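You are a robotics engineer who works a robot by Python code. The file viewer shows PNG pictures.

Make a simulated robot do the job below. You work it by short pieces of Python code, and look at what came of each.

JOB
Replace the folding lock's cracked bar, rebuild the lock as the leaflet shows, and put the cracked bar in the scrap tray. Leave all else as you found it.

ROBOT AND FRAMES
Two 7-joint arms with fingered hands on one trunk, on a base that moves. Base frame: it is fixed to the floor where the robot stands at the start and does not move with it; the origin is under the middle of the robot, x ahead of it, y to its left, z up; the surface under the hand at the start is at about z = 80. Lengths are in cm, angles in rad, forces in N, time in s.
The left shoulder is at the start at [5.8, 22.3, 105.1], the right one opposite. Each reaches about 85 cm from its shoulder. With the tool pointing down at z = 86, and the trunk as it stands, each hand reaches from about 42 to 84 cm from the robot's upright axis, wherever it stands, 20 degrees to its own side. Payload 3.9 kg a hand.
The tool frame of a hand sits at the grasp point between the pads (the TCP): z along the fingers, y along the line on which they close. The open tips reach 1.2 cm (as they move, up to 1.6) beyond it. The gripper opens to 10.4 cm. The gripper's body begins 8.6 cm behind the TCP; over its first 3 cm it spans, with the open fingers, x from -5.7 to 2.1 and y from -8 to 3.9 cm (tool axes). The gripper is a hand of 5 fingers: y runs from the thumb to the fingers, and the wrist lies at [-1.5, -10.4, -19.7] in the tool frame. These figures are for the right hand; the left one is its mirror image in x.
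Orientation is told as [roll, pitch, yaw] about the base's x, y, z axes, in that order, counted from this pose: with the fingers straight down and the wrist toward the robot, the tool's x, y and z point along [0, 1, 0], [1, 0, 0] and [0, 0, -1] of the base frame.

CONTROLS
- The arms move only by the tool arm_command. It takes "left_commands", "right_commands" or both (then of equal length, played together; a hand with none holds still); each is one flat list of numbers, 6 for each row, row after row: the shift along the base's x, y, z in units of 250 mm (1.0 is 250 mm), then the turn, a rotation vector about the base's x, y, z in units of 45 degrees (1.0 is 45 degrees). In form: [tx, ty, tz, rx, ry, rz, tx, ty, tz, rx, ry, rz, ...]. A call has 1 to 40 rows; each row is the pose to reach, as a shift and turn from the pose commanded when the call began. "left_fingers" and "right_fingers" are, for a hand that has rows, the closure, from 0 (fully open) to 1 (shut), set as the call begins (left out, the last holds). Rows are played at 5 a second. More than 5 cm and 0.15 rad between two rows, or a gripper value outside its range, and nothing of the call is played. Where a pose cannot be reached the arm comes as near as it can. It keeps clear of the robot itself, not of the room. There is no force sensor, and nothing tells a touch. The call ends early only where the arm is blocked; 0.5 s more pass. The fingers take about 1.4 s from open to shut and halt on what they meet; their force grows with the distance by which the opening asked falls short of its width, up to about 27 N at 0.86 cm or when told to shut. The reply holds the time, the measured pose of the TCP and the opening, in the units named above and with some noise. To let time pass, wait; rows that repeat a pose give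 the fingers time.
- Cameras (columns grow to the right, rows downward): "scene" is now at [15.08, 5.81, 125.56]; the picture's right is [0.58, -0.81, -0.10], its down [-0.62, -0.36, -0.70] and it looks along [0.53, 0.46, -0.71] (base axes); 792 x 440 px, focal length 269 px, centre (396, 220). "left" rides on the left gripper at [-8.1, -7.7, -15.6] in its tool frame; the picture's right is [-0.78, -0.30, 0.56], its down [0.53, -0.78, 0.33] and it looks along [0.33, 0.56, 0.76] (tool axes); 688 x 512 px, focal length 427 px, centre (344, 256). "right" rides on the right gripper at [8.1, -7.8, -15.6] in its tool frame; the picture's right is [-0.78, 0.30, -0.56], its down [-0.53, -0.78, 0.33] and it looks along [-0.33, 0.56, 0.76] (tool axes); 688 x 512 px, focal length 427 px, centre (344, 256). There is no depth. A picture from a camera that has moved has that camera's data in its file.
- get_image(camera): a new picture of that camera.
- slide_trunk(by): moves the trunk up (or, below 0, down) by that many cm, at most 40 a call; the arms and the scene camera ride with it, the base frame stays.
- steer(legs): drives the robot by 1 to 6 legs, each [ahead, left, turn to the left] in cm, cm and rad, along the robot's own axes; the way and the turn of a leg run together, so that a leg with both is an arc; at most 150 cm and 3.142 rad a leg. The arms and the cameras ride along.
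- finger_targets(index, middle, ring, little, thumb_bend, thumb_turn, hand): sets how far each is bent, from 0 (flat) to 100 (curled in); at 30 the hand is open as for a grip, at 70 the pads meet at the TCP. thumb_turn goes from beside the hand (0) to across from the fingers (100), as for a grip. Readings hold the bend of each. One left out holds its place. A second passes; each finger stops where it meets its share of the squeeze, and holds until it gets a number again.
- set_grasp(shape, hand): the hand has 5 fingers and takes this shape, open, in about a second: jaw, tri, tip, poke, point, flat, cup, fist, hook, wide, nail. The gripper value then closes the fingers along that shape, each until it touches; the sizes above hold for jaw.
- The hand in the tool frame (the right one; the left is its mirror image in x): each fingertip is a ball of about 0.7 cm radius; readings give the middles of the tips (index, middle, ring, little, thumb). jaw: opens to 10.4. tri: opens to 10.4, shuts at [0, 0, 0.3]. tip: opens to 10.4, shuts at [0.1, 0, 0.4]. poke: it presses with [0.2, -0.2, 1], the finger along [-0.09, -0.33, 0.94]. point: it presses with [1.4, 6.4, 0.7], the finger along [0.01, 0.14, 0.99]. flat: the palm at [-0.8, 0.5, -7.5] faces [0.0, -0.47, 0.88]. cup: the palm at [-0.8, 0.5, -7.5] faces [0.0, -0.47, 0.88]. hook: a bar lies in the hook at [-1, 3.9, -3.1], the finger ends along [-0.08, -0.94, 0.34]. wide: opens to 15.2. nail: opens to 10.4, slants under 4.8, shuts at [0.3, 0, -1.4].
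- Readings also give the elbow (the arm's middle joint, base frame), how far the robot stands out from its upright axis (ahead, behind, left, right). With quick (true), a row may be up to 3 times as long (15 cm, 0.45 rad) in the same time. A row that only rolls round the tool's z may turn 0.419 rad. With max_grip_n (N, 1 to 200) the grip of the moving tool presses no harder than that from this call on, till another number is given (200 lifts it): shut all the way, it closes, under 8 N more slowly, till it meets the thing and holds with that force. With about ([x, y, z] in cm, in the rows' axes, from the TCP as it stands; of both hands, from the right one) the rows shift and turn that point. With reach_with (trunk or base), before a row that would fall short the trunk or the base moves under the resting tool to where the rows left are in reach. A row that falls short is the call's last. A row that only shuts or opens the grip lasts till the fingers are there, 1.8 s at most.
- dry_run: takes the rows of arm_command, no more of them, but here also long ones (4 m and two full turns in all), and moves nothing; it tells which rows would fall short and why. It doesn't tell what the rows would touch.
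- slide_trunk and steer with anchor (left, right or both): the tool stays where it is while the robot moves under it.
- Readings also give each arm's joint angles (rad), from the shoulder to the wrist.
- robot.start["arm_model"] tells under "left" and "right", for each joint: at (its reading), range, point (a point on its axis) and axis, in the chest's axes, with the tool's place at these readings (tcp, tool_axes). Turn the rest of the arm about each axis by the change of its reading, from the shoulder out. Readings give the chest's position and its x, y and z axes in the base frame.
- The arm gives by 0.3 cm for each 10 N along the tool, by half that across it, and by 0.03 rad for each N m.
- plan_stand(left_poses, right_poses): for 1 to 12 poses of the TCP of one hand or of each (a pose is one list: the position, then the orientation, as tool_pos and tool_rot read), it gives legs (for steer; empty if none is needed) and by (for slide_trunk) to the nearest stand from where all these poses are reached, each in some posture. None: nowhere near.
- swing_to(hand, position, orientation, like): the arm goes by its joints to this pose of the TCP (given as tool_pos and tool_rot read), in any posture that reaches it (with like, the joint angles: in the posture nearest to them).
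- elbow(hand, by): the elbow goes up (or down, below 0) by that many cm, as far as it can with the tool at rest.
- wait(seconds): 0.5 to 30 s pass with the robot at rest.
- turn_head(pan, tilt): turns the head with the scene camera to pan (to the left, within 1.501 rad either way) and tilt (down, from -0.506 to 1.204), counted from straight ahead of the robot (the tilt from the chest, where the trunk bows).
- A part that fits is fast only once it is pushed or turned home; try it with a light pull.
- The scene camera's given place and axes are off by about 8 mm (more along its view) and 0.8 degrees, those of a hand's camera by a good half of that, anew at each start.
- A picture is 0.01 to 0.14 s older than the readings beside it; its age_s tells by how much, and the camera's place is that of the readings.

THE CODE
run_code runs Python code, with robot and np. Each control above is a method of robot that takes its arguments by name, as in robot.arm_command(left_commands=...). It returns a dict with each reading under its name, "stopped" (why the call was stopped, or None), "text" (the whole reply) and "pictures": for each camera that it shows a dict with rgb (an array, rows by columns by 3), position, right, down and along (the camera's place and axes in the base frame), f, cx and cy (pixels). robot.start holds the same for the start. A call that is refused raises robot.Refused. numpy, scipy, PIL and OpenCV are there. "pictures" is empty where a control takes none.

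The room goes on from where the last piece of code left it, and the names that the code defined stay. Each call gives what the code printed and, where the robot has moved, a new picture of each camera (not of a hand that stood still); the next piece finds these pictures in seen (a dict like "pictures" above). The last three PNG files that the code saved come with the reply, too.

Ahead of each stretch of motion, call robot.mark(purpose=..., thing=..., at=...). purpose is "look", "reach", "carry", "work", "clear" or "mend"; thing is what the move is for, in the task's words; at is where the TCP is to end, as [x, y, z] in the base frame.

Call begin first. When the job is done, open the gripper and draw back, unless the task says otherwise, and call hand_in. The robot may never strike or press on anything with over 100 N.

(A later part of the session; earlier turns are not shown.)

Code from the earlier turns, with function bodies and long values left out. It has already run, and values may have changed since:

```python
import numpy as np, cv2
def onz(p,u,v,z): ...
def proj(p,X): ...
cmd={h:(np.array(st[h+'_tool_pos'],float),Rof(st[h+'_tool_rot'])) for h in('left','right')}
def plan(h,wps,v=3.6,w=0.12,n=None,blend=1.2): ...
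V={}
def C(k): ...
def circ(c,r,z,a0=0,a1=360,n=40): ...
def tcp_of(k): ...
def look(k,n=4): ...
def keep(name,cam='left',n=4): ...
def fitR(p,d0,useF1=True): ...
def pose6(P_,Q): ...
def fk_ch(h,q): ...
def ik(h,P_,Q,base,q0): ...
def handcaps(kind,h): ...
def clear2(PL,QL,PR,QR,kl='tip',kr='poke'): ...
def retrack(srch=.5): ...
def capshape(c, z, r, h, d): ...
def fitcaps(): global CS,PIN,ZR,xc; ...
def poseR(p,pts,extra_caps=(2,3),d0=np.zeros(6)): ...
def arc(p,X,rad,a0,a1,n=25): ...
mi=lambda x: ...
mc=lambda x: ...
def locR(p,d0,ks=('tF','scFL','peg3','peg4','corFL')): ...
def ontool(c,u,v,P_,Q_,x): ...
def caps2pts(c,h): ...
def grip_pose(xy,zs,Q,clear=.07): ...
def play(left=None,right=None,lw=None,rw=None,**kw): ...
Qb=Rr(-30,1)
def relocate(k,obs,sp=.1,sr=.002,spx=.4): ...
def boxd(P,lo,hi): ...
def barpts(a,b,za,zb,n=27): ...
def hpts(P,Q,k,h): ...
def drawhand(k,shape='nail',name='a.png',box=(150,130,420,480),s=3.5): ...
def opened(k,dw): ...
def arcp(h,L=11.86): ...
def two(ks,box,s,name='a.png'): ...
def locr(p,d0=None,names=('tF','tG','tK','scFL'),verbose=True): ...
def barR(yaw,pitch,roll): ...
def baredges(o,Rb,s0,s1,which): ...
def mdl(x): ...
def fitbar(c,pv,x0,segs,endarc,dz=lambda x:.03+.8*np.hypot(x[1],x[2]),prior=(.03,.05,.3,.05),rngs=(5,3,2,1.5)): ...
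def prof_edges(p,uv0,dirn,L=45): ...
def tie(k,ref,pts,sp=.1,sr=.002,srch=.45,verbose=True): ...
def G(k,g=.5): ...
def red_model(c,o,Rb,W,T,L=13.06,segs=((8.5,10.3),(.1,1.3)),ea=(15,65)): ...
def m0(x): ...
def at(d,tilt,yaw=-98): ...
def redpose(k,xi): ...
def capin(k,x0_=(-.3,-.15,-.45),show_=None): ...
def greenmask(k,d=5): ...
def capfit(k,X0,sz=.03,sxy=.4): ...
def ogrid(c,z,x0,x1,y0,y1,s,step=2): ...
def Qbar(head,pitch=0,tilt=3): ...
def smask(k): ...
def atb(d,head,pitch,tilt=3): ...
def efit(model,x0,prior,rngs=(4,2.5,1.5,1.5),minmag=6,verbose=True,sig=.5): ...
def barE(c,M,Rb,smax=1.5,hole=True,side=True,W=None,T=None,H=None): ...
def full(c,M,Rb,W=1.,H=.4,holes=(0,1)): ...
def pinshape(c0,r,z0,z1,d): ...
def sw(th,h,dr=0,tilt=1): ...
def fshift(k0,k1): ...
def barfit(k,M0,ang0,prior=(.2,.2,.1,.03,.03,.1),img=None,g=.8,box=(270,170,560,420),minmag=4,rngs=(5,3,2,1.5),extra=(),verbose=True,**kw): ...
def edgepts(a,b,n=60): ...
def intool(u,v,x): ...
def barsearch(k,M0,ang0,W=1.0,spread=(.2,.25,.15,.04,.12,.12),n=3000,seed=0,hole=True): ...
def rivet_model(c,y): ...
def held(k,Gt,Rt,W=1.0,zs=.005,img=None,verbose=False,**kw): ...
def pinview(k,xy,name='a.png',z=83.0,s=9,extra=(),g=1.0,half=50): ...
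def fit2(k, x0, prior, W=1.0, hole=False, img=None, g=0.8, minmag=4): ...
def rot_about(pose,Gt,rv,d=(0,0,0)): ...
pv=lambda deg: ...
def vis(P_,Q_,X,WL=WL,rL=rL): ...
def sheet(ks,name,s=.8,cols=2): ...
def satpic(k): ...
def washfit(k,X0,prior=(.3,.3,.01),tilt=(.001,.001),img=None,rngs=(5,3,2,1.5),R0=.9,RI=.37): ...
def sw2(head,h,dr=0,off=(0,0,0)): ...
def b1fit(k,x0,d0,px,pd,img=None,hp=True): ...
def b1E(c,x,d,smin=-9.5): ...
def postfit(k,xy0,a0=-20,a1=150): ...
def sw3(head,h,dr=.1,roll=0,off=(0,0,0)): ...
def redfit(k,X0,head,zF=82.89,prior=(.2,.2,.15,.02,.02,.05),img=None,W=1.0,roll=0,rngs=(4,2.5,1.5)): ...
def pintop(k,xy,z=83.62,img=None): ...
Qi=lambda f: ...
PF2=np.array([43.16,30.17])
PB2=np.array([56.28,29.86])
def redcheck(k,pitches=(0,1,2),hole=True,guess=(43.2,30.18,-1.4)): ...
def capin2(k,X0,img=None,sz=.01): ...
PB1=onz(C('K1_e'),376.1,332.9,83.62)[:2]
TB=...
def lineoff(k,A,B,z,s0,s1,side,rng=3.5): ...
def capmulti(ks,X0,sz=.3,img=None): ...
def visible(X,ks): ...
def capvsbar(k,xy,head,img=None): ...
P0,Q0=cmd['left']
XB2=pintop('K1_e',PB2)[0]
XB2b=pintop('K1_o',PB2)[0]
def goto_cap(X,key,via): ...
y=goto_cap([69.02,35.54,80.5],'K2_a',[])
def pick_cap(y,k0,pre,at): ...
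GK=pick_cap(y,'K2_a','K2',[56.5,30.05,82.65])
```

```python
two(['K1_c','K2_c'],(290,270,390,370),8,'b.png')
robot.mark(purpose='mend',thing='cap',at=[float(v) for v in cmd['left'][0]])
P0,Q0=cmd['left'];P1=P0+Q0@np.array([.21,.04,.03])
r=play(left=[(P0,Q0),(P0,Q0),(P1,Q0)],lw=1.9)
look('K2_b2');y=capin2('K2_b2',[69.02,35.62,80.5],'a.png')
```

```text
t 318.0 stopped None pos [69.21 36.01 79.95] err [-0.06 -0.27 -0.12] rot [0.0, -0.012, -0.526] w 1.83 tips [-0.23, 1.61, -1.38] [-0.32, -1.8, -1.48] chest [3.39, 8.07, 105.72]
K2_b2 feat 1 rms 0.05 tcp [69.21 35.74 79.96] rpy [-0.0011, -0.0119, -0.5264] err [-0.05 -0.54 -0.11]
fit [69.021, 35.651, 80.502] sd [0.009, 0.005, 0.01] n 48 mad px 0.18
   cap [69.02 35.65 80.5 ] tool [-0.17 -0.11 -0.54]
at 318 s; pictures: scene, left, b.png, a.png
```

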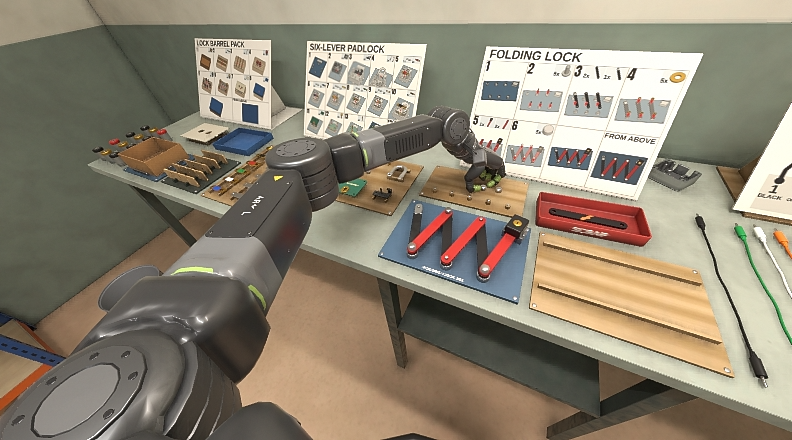

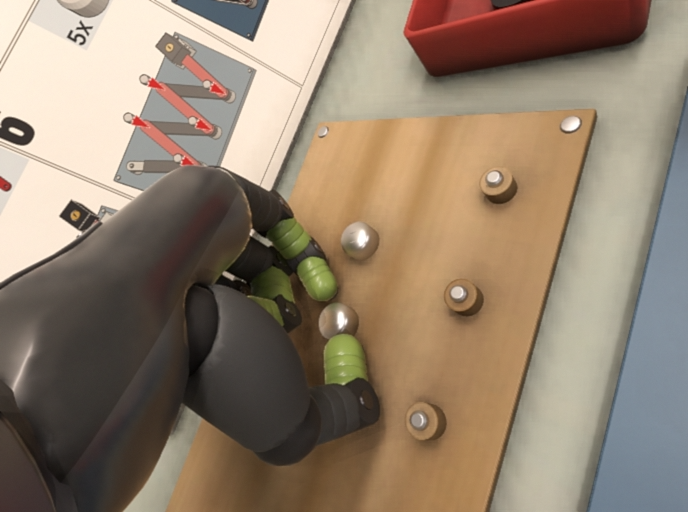

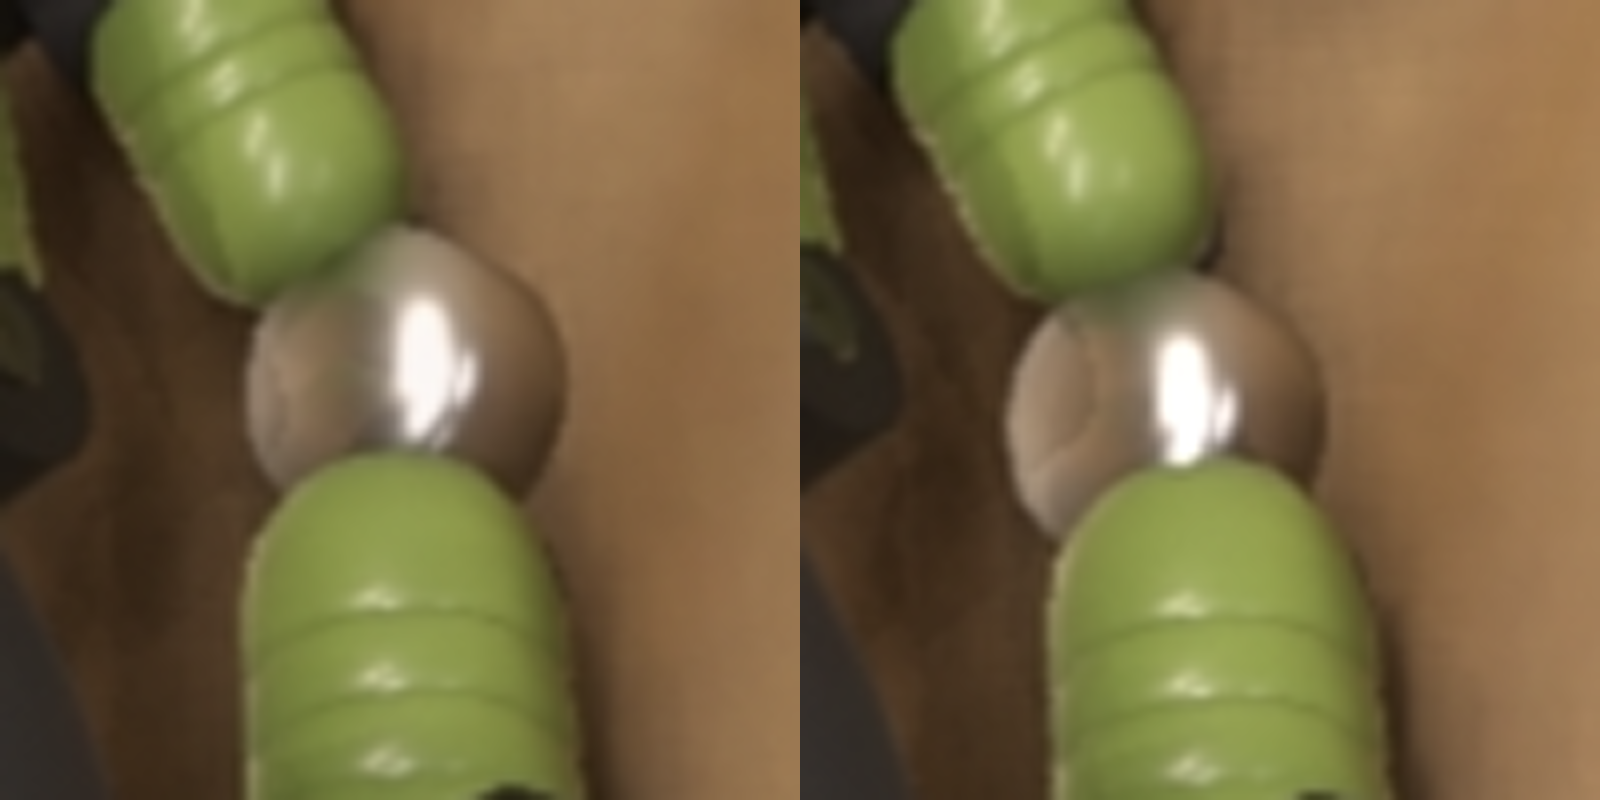

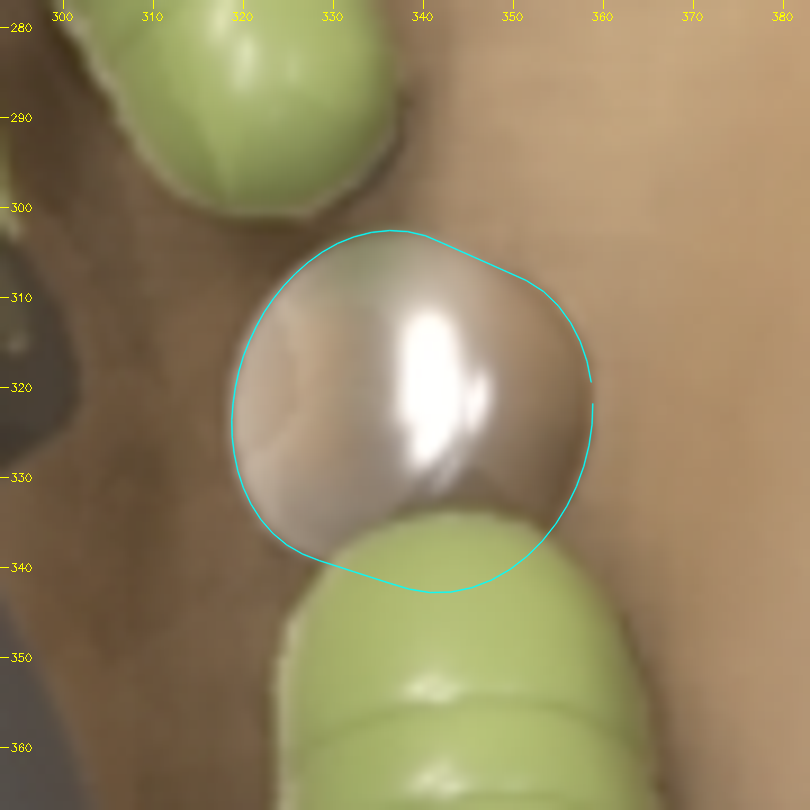

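```python
import inspect
robot.mark(purpose='reach',thing='cap',at=[69.25,36.05,80.0])
P0,Q0=cmd['left'];P1=P0+Q0@np.array([.05,-.02,0])
r=play(left=[(P1,Q0)]*6,lw=0,max_grip_n=6)
look('K2_c2');y=capin2('K2_c2',np.array([69.02,35.65,80.5]),'a.png');print(r['left_grip_width'],r['left_fingertips'])
two(['K2_b2','K2_c2'],(290,270,390,370),8,'b.png')
```

```text
t 319.6 stopped None pos [69.13 36.15 79.94] err [-0.14 -0.18 -0.13] rot [0.0, -0.012, -0.526] w 1.15 tips [-0.24, 1.16, -1.4] [-0.27, -1.44, -1.53] chest [3.4, 8.08, 105.72]
K2_c2 feat 1 rms 0.05 tcp [69.15 35.89 79.98] rpy [-0.0014, -0.0118, -0.5246] err [-0.12 -0.44 -0.09]
fit [69.101, 35.694, 80.505] sd [0.011, 0.006, 0.012] n 34 mad px 0.15
   cap [69.1  35.69 80.5 ] tool [-0.19  0.06 -0.53]
1.15 [[-0.24, 1.16, -1.4], [0.86, -0.34, -5.58], [2.52, -0.66, -6.22], [3.6, -0.72, -6.9], [-0.27, -1.44, -1.53]]
at 320 s; pictures: scene, left, a.png, b.png
```

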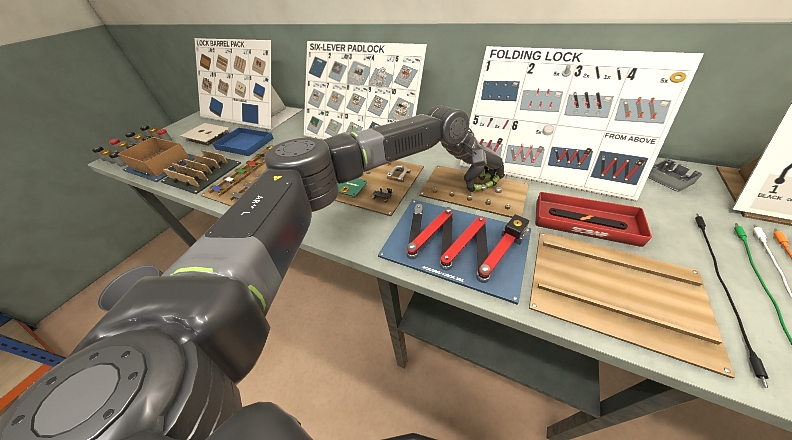

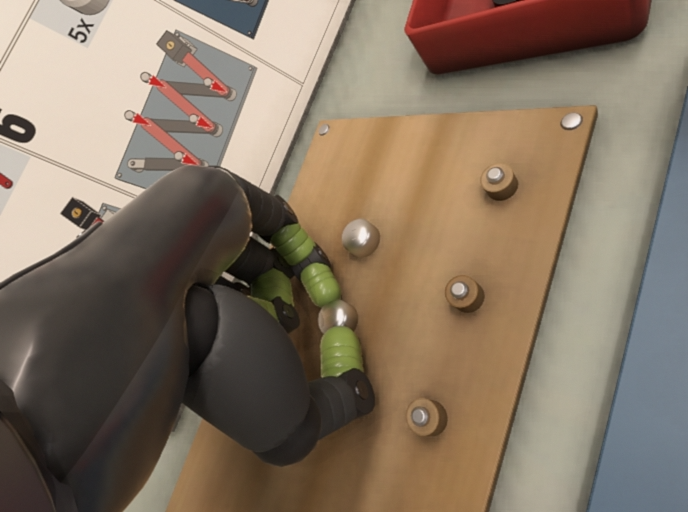

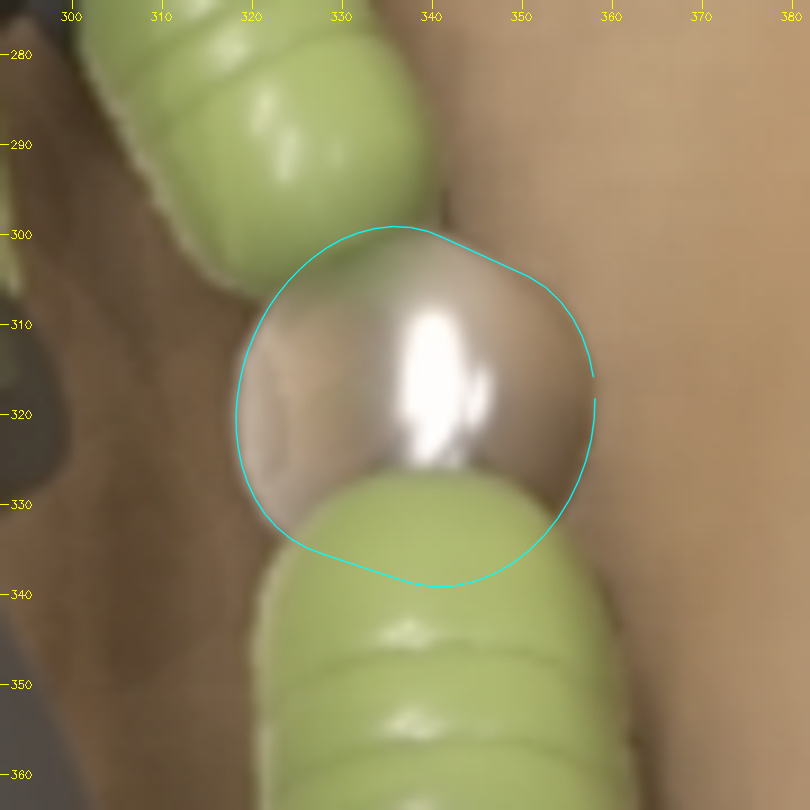

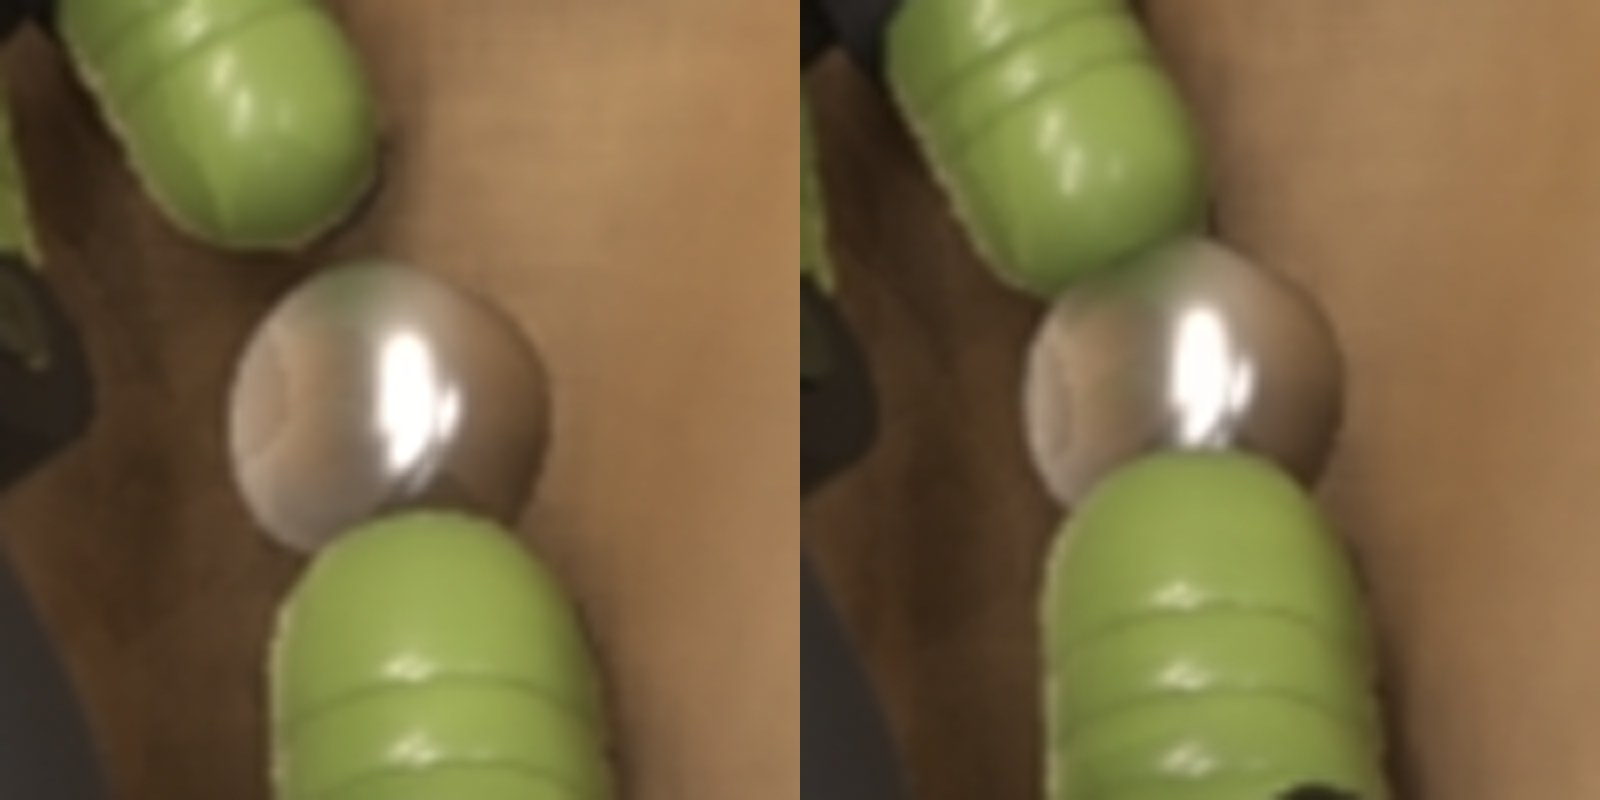

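```python
Pn,Qn=tcp_of('K2_c2');t=Qn.T@(y-Pn)
robot.mark(purpose='carry',thing='cap',at=[56.4,30.1,82.7])
r=play(left=[(P1+[0,0,h],Q0) for h in (.25,.7,1.4)])
look('K2_d');Pn,Qn=tcp_of('K2_d');y=capin2('K2_d',Pn+Qn@t,'a.png',sz=.03);GK=Qn.T@(y-Pn);print(GK)
two(['K2_c2','K2_d'],(290,270,390,370),8,'b.png')
for k in ['K1_d','K1_e','K1_f','K1_g','K1_h','K1_i','K1_j','K1_k','K1_l','K1_m','K1_n','K1_o']:
    rr=V[k]['r'];print(k,tcp_of(k)[0],rr['left_tool_pos'],rr['left_tool_rot'],rr['left_grip_width'])
print(TB,XB2)
```

```text
t 320.7 stopped None pos [69.33 36.23 81.26] err [ 0.06 -0.1  -0.21] rot [0.001, -0.012, -0.526] w 1.1 tips [-0.24, 1.16, -1.4] [-0.27, -1.44, -1.53] chest [3.41, 8.08, 105.72]
K2_d feat 1 rms 0.06 tcp [69.23 35.95 81.31] rpy [-0.0005, -0.0121, -0.5246] err [-0.05 -0.38 -0.16]
fit [69.084, 35.734, 81.943] sd [0.041, 0.012, 0.054] n 33 mad px 0.16
   cap [69.08 35.73 81.94] tool [-0.26 -0.01 -0.63]
[-0.26 -0.01 -0.63]
K1_d [68.12 40.44 81.23] [68.13, 40.4, 81.2] [-0.001, -0.01, -0.526] 1.04
K1_e [54.55 37.11 85.6 ] [54.53, 37.19, 85.52] [0.001, -0.011, -0.526] 0.99
K1_f [54.48 37.17 83.33] [54.4, 37.31, 83.22] [-0.001, -0.01, -0.526] 0.98
K1_g [54.6  37.03 82.74] [54.58, 37.12, 82.68] [-0.001, -0.011, -0.526] 0.99
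K1_h [54.75 37.24 82.39] [54.66, 37.32, 82.34] [-0.001, -0.018, -0.523] 1.11
K1_i [54.89 37.44 82.34] [54.66, 37.32, 82.34] [-0.001, -0.018, -0.523] 1.11
K1_j [54.53 36.95 82.52] [54.64, 37.13, 82.44] [-0.003, -0.012, -0.526] 2.51
K1_k [54.37 36.95 82.75] [54.43, 36.99, 82.77] [-0.003, -0.012, -0.526] 0.96
K1_l [54.42 37.   83.07] [54.52, 37.27, 83.13] [-0.003, -0.012, -0.526] 0.94
K1_m [54.46 36.99 82.87] [54.45, 37.09, 82.85] [0.001, -0.021, -0.523] 0.94
K1_n [54.46 37.01 83.3 ] [54.49, 37.07, 83.28] [-0.003, -0.01, -0.525] 0.65
K1_o [54.48 36.99 83.04] [54.62, 37.1, 83.01] [0.0, -0.012, -0.526] 2.62
[(array([57.78, 22.91, 85.13]), 1.0), (array([64.96, 24.5 , 80.51]), 0.6), (array([65.87, 27.68, 81.5 ]), 0.35), (array([64.76, 32.07, 81.5 ]), 0.35), (array([56.3 , 29.87, 83.4 ]), 0.55), (array([52.46, 43.86, 82.5 ]), 0.6)] [56.26 29.84]
at 321 s; pictures: scene, left, a.png, b.png
```

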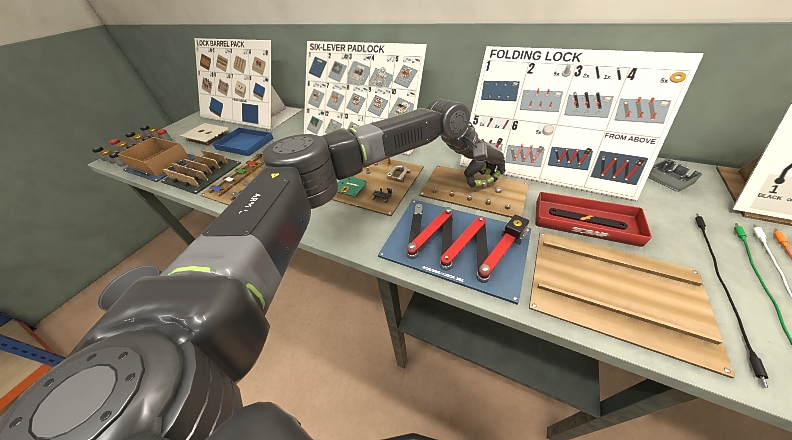

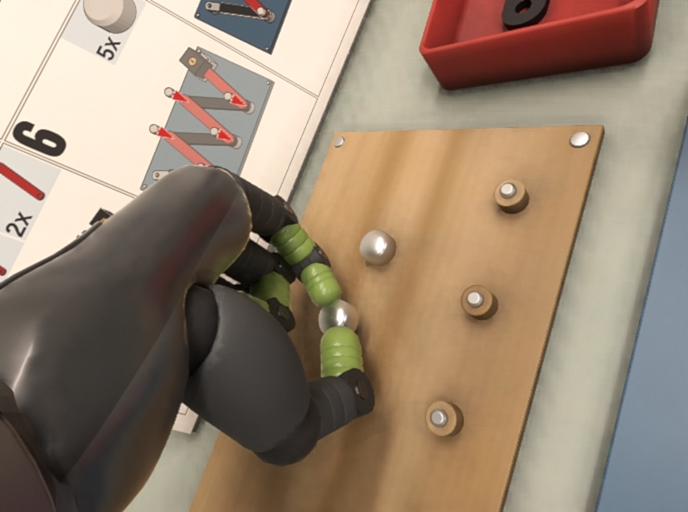

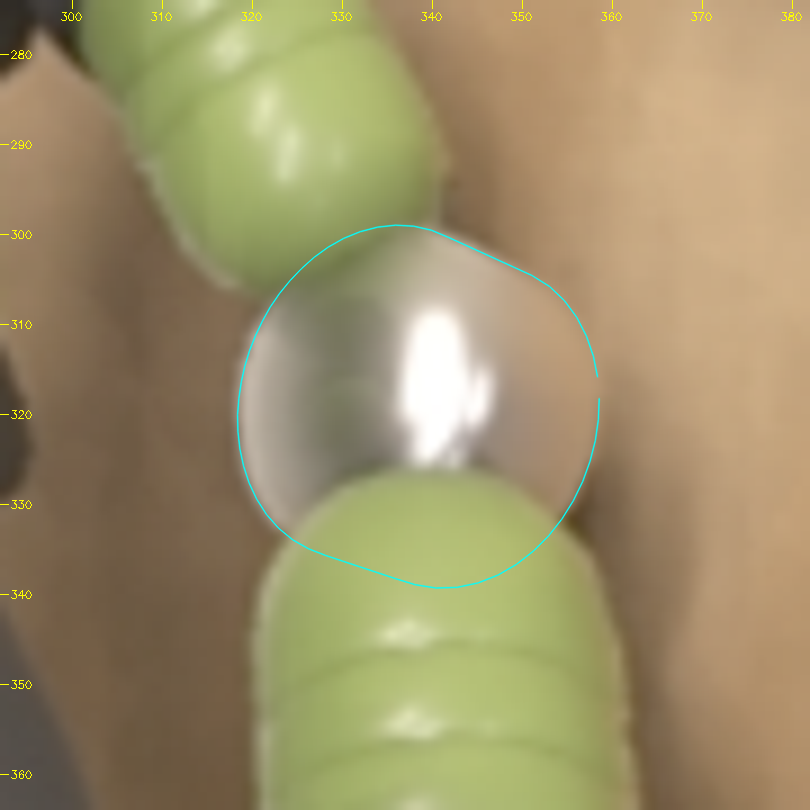

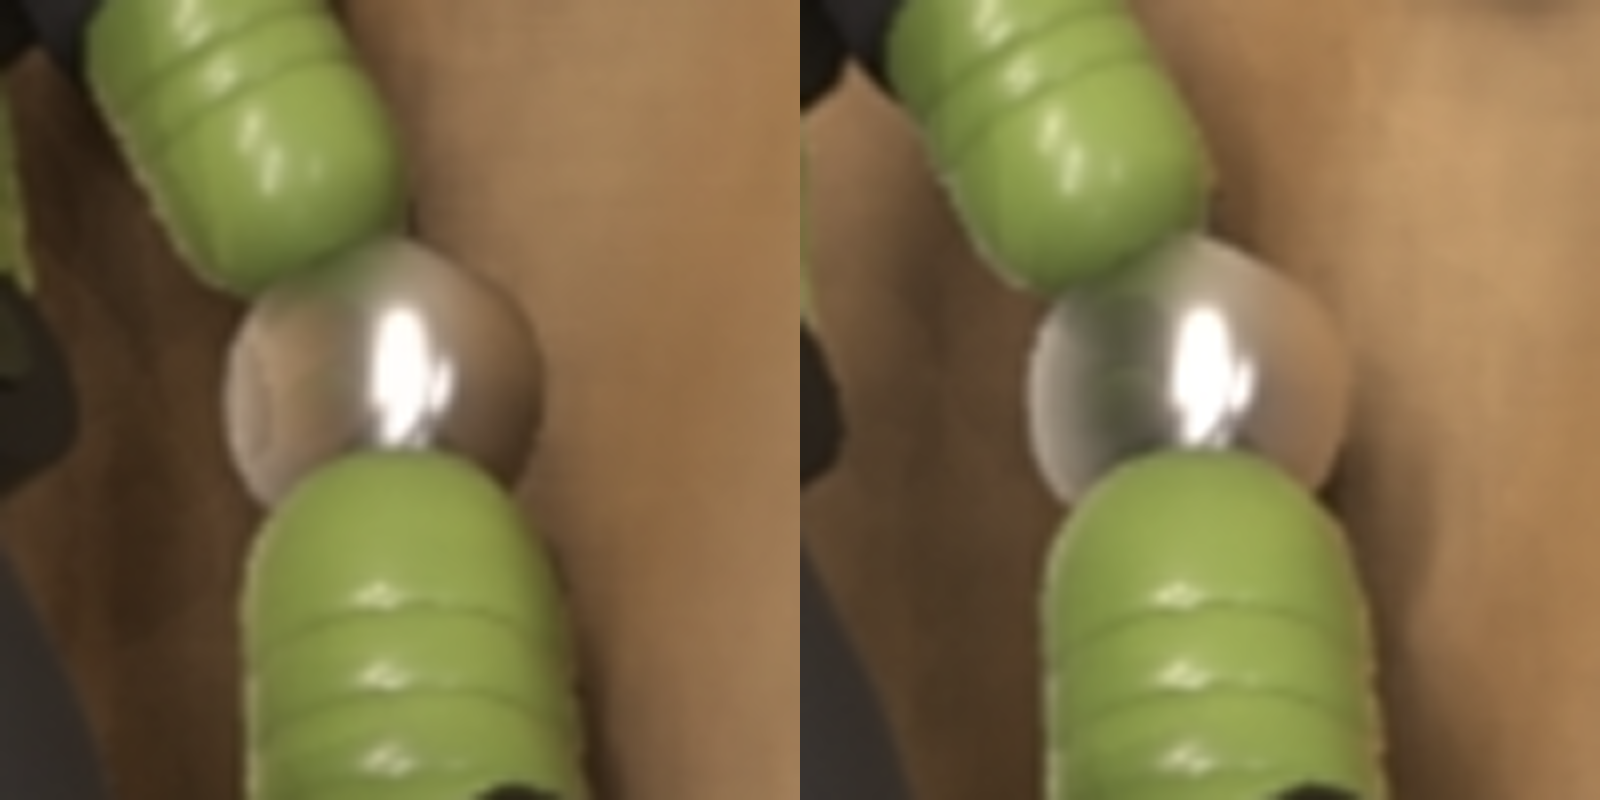

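```python
GK=np.array([-.21,.04,-.55]);ERR=np.array([-.12,-.25,-.12])
Pt=np.r_[XB2,86.15]-Qb@GK-ERR
P0,Q0=cmd['left']
ps=plan('left',[(P0+[-1.2,-.4,2.8],Qb),(Pt+[6,2.8,.6],Qb),(Pt,Qb)],v=3.0,blend=.9);print(np.array([p for p,_ in ps]))
r=play(left=ps);look('K2_e')
Pn,Qn=tcp_of('K2_e');print(Pn+Qn@GK)
pinview('K2_e',XB2,'a.png')
x,im=pintop('K2_e',XB2);print(x)
```

```text
[[69.04 36.25 82.  ]
 [68.31 36.   83.53]
 [66.22 34.99 84.94]
 [63.75 33.74 85.84]
 [61.2  32.5  86.18]
 [58.57 31.27 85.93]
 [56.99 30.53 85.77]
 [56.46 30.29 85.72]]
t 322.7 stopped None pos [56.31 30.24 85.66] err [-0.15 -0.05 -0.06] rot [-0.001, -0.014, -0.524] w 1.1 tips [-0.24, 1.16, -1.4] [-0.27, -1.44, -1.53] chest [3.38, 8.07, 105.68]
K2_e feat 2 rms 0.12 tcp [56.33 30.08 85.68] rpy [-0.0006, -0.0151, -0.5252] err [-0.12 -0.21 -0.04]
[56.26 29.88 86.23]
[56.25 29.91]
at 323 s; pictures: scene, left, a.png, tmp.png
```

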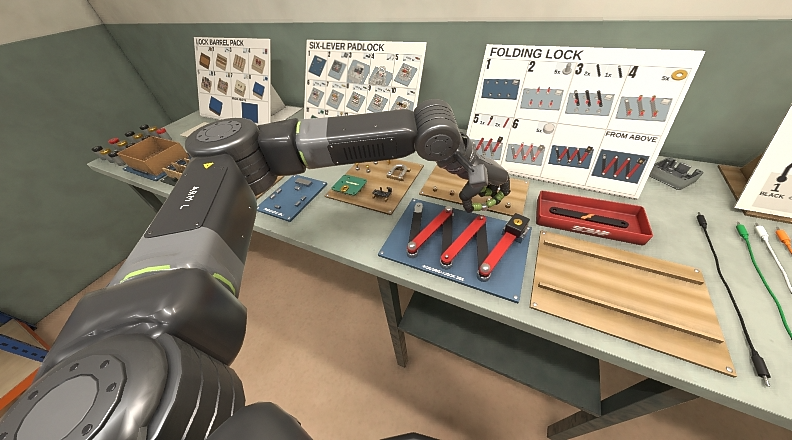

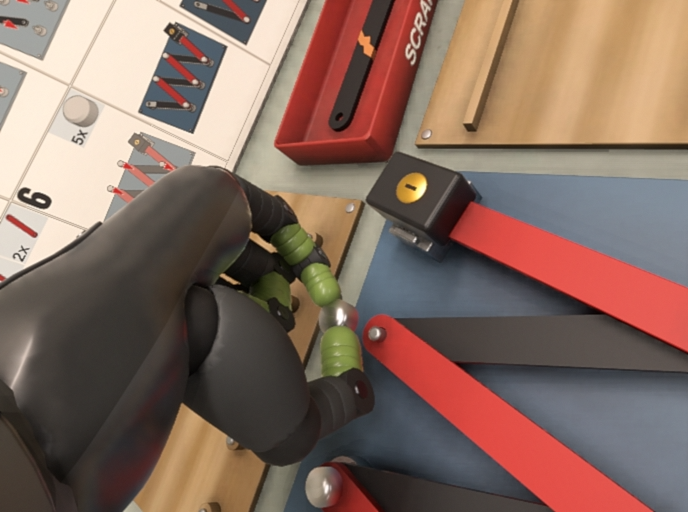

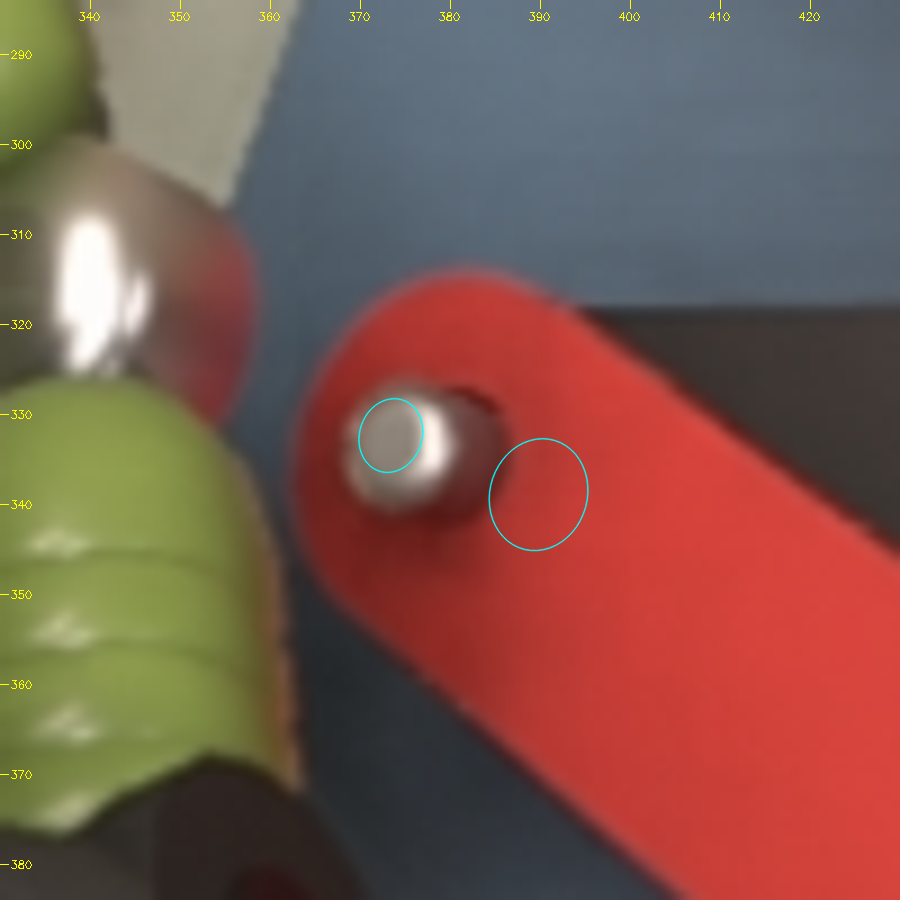

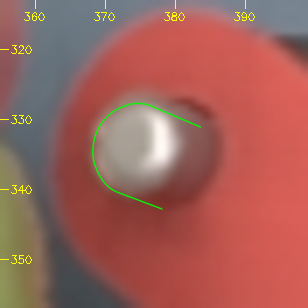

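```python
XB2=np.array([56.25,29.88]);print(onz(C('K2_e'),374.2,333.6,83.6))
P0,Q0=cmd['left'];Pn,Qn=tcp_of('K2_e');d=np.r_[XB2,83.97]-(Pn+Qn@GK)
r=play(left=[(P0+d*f,Q0) for f in (.4,.8,1,1)])
look('K2_f')
TB2=[(np.array([57.78,22.91,85.13]),1.0),(np.array([64.96,24.5,80.51]),.6),(np.array([54.3,36.81,83.6]),.7),(np.array([55.7,23.2,83.2]),.8)]
tie('K2_f','K2_e',TB2)
Pn,Qn=tcp_of('K2_f');print(Pn+Qn@GK)
pinview('K2_f',XB2,'a.png',extra=[(proj(C('K2_f'),circ(XB2,.9,83.14,0,360,50)),(0,255,0))])
```

```text
[56.21 29.87 83.6 ]
t 323.8 stopped None pos [56.57 30.14 83.38] err [ 0.12 -0.15 -0.08] rot [-0.001, -0.013, -0.525] w 1.12 tips [-0.24, 1.16, -1.4] [-0.27, -1.44, -1.53] chest [3.38, 8.07, 105.68]
K2_f feat 3 rms 0.09 tcp [56.4  29.97 83.34] rpy [-0.0018, -0.0131, -0.5252] err [-0.05 -0.32 -0.11]
   [57.78 22.91 85.13] [ 0. -0.] 0.996
   [64.96 24.5  80.51] [-0.2  0.1] 0.973
   [54.3  36.81 83.6 ] None 0
   [55.7 23.2 83.2] [ 0.1 -0.6] 0.998
K2_f [-0.  -0.2  0.1 -0.1 -0.   0.3] tcp [56.41 29.98 83.35] err [-0.05 -0.3  -0.1 ] rpy [-0.0015, -0.0123, -0.5273]
[56.33 29.79 83.9 ]
at 324 s; pictures: scene, left, a.png
```

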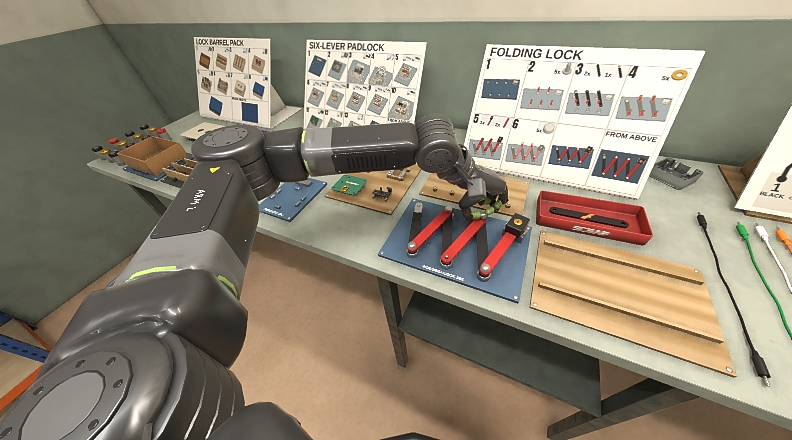

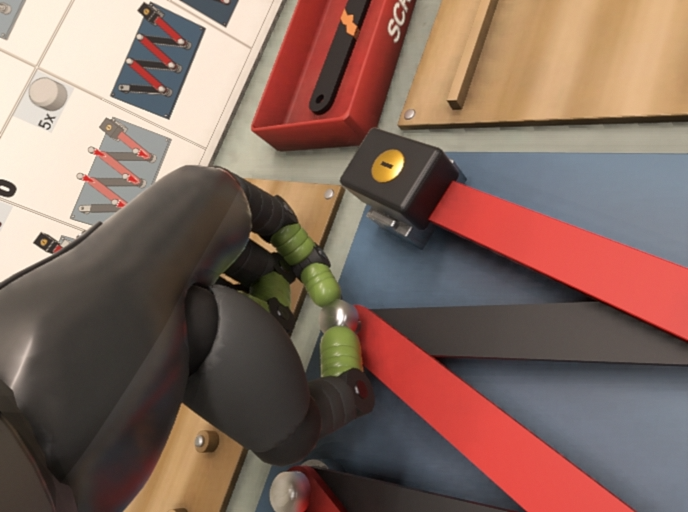

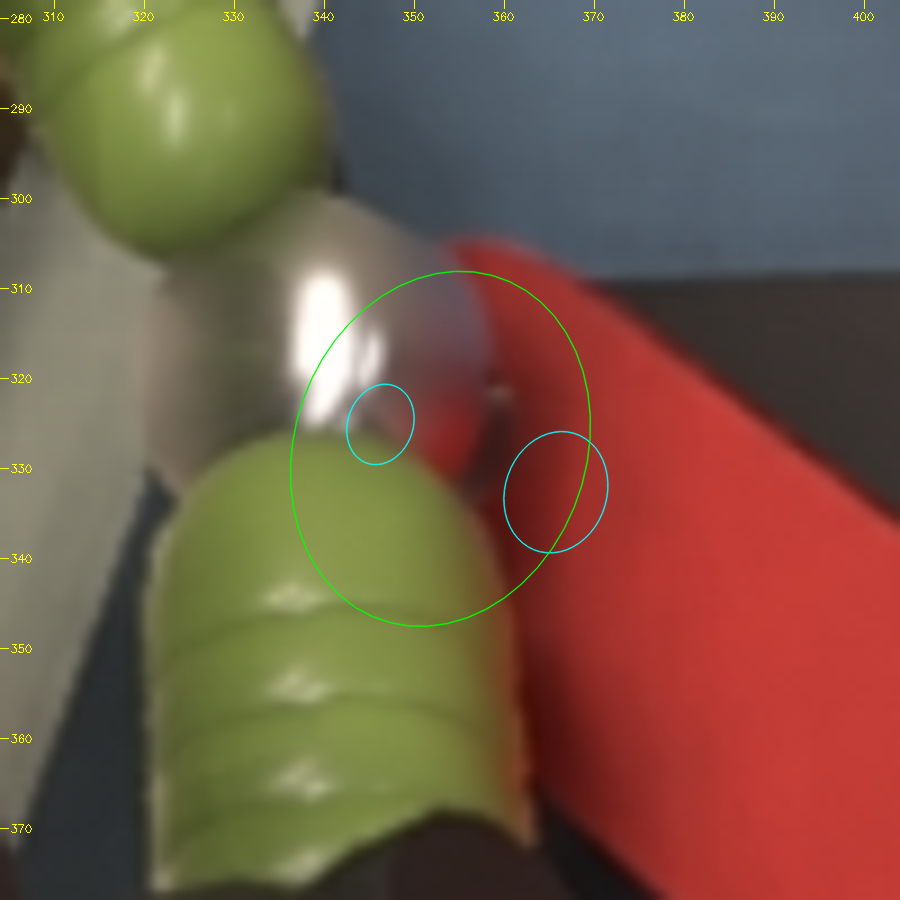

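```python
P0,Q0=cmd['left'];d=np.array([-.09,.09,0])
r=play(left=[(P0+d+[0,0,-h],Q0) for h in (.05,.2,.45,.66,.66)])
look('K2_g');tie('K2_g','K2_f',TB2)
Pn,Qn=tcp_of('K2_g');print(Pn+Qn@GK);y=capin2('K2_g',Pn+Qn@GK,'a.png',sz=.02)
two(['K2_f','K2_g'],(290,270,390,370),8,'b.png')
```

```text
t 325.0 stopped None pos [56.25 30.24 82.66] err [-0.11 -0.14 -0.14] rot [-0.001, -0.013, -0.525] w 1.12 tips [-0.38, 1.13, -1.51] [-0.2, -1.38, -1.49] chest [3.39, 8.07, 105.68]
K2_g feat 3 rms 0.05 tcp [56.24 30.05 82.76] rpy [-0.0007, -0.013, -0.5253] err [-0.13 -0.33 -0.04]
   [57.78 22.91 85.13] [ 0.1 -0.1] 0.998
   [64.96 24.5  80.51] [-0.1 -0.2] 0.979
   [54.3  36.81 83.6 ] None 0
   [55.7 23.2 83.2] [ 0.5 -0.8] 0.999
K2_g [ 0.1 -0.3  0.1 -0.1 -0.2  0.4] tcp [56.26 30.07 82.74] err [-0.11 -0.31 -0.06] rpy [-0.0011, -0.0125, -0.5265]
[56.18 29.87 83.29]
fit [56.111, 29.854, 83.296] sd [0.021, 0.006, 0.023] n 27 mad px 0.16
   cap [56.11 29.85 83.3 ] tool [-0.26 -0.01 -0.56]
at 325 s; pictures: scene, left, a.png, b.png
```

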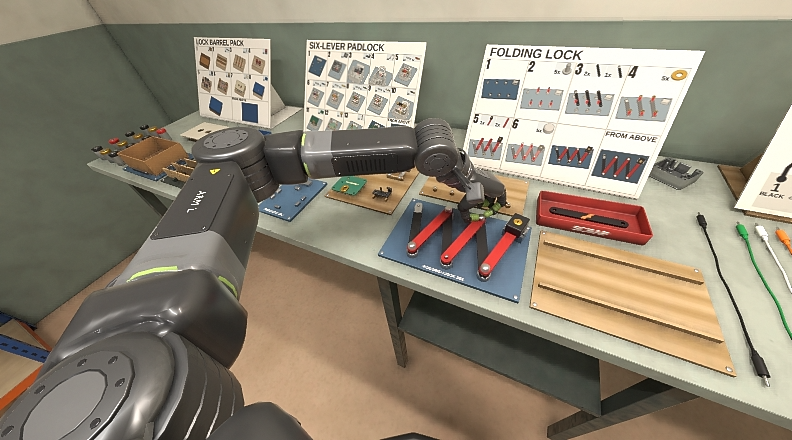

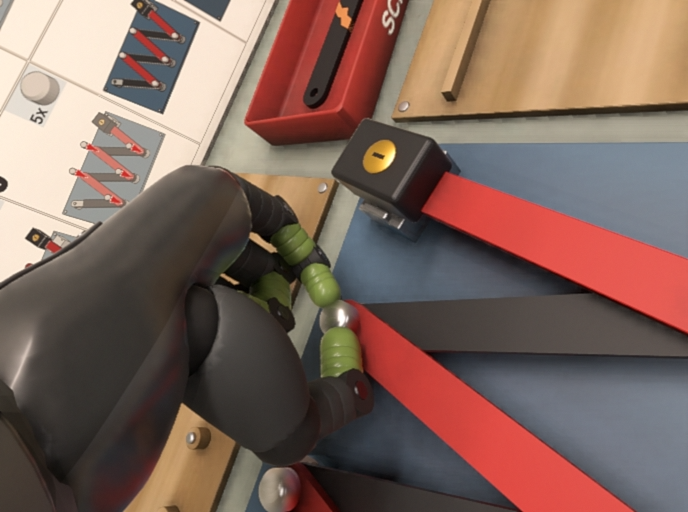

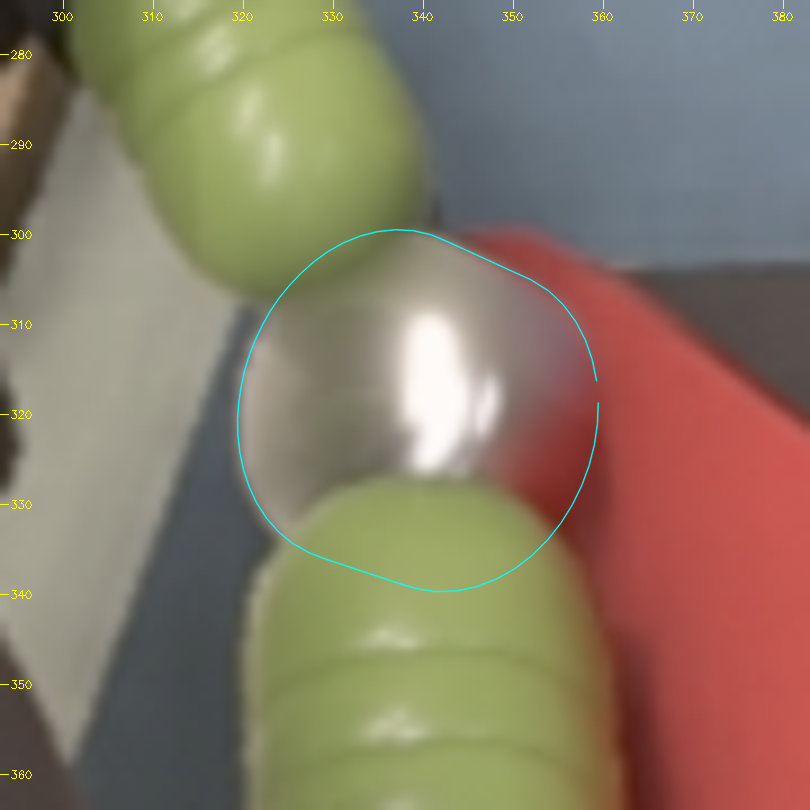

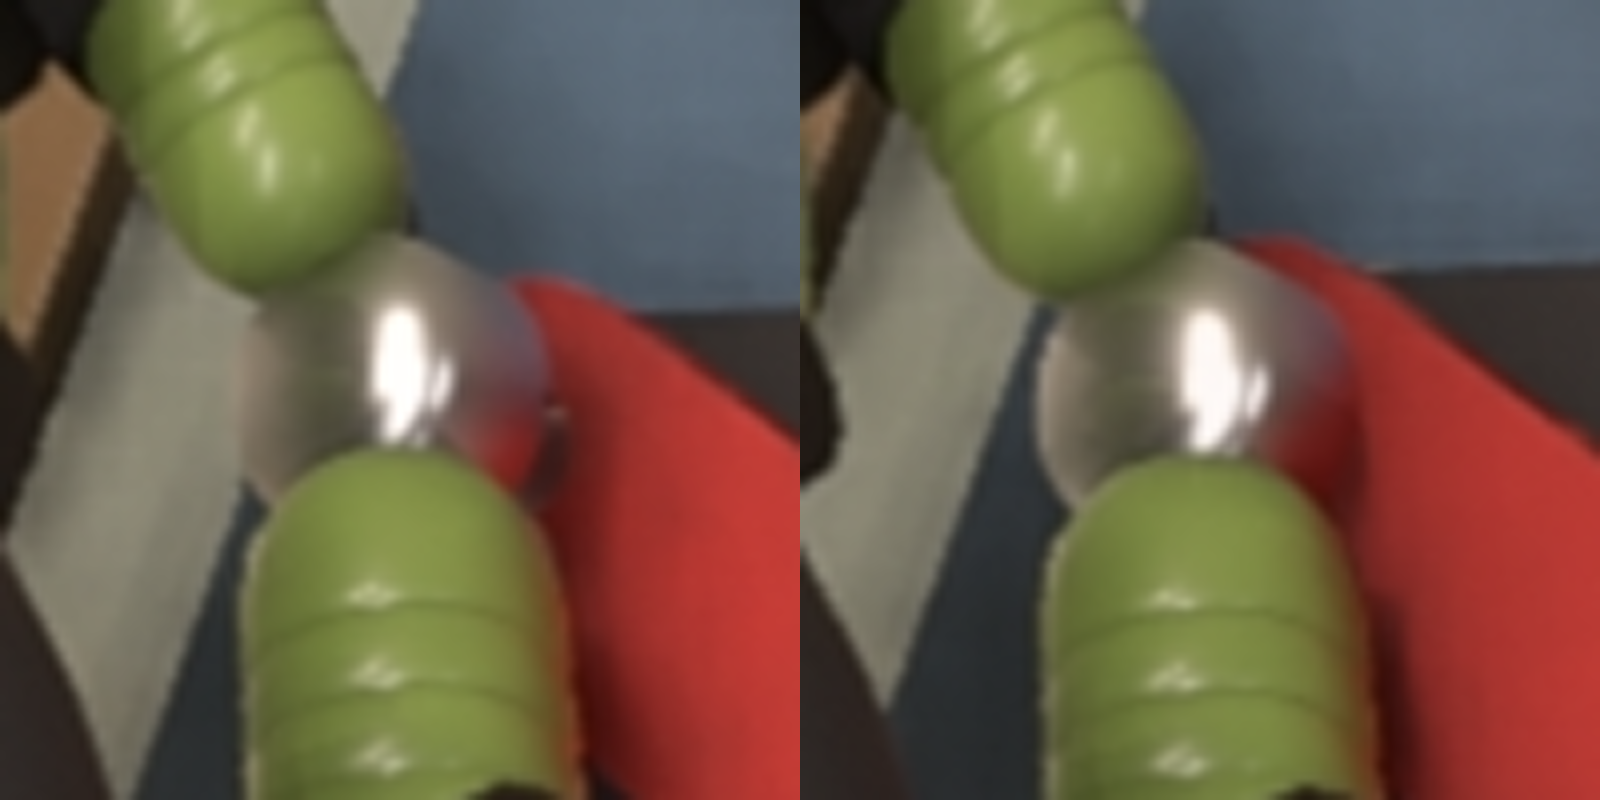

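```python
robot.mark(purpose='work',thing='cap',at=[56.3,30.1,82.3])
P0,Q0=cmd['left'];PG=P0.copy()
r=play(left=[(P0+[.02,-.02,-h],Q0) for h in (.15,.35,.6,.8,.88,.88)],max_grip_n=9)
look('K2_h');tie('K2_h','K2_f',TB2)
Pn,Qn=tcp_of('K2_h');y=capin2('K2_h',np.r_[XB2,83.14],'a.png',sz=.02)
two(['K2_g','K2_h'],(290,270,390,370),8,'b.png')
```

```text
t 326.6 stopped None pos [56.13 29.93 82.36] err [-0.25 -0.43  0.44] rot [-0.001, -0.019, -0.528] w 1.25 tips [-0.35, 1.26, -1.37] [-0.35, -1.38, -1.58] chest [3.37, 8.03, 105.68]
K2_h feat 3 rms 0.04 tcp [56.09 29.87 82.32] rpy [-0.0027, -0.0189, -0.5269] err [-0.29 -0.49  0.4 ]
   [57.78 22.91 85.13] [ 0.1 -0.2] 0.993
   [64.96 24.5  80.51] [-0.1 -0.2] 0.944
   [54.3  36.81 83.6 ] None 0
   [55.7 23.2 83.2] [ 0.5 -0.9] 0.998
K2_h [ 0.1 -0.3  0.2 -0.  -0.2  0.3] tcp [56.12 29.89 82.32] err [-0.26 -0.47  0.4 ] rpy [-0.0015, -0.0178, -0.5289]
fit [56.175, 29.964, 83.137] sd [0.017, 0.007, 0.019] n 30 mad px 0.16
   cap [56.18 29.96 83.14] tool [ 0.09  0.03 -0.82]
at 327 s; pictures: scene, left, a.png, b.png
```

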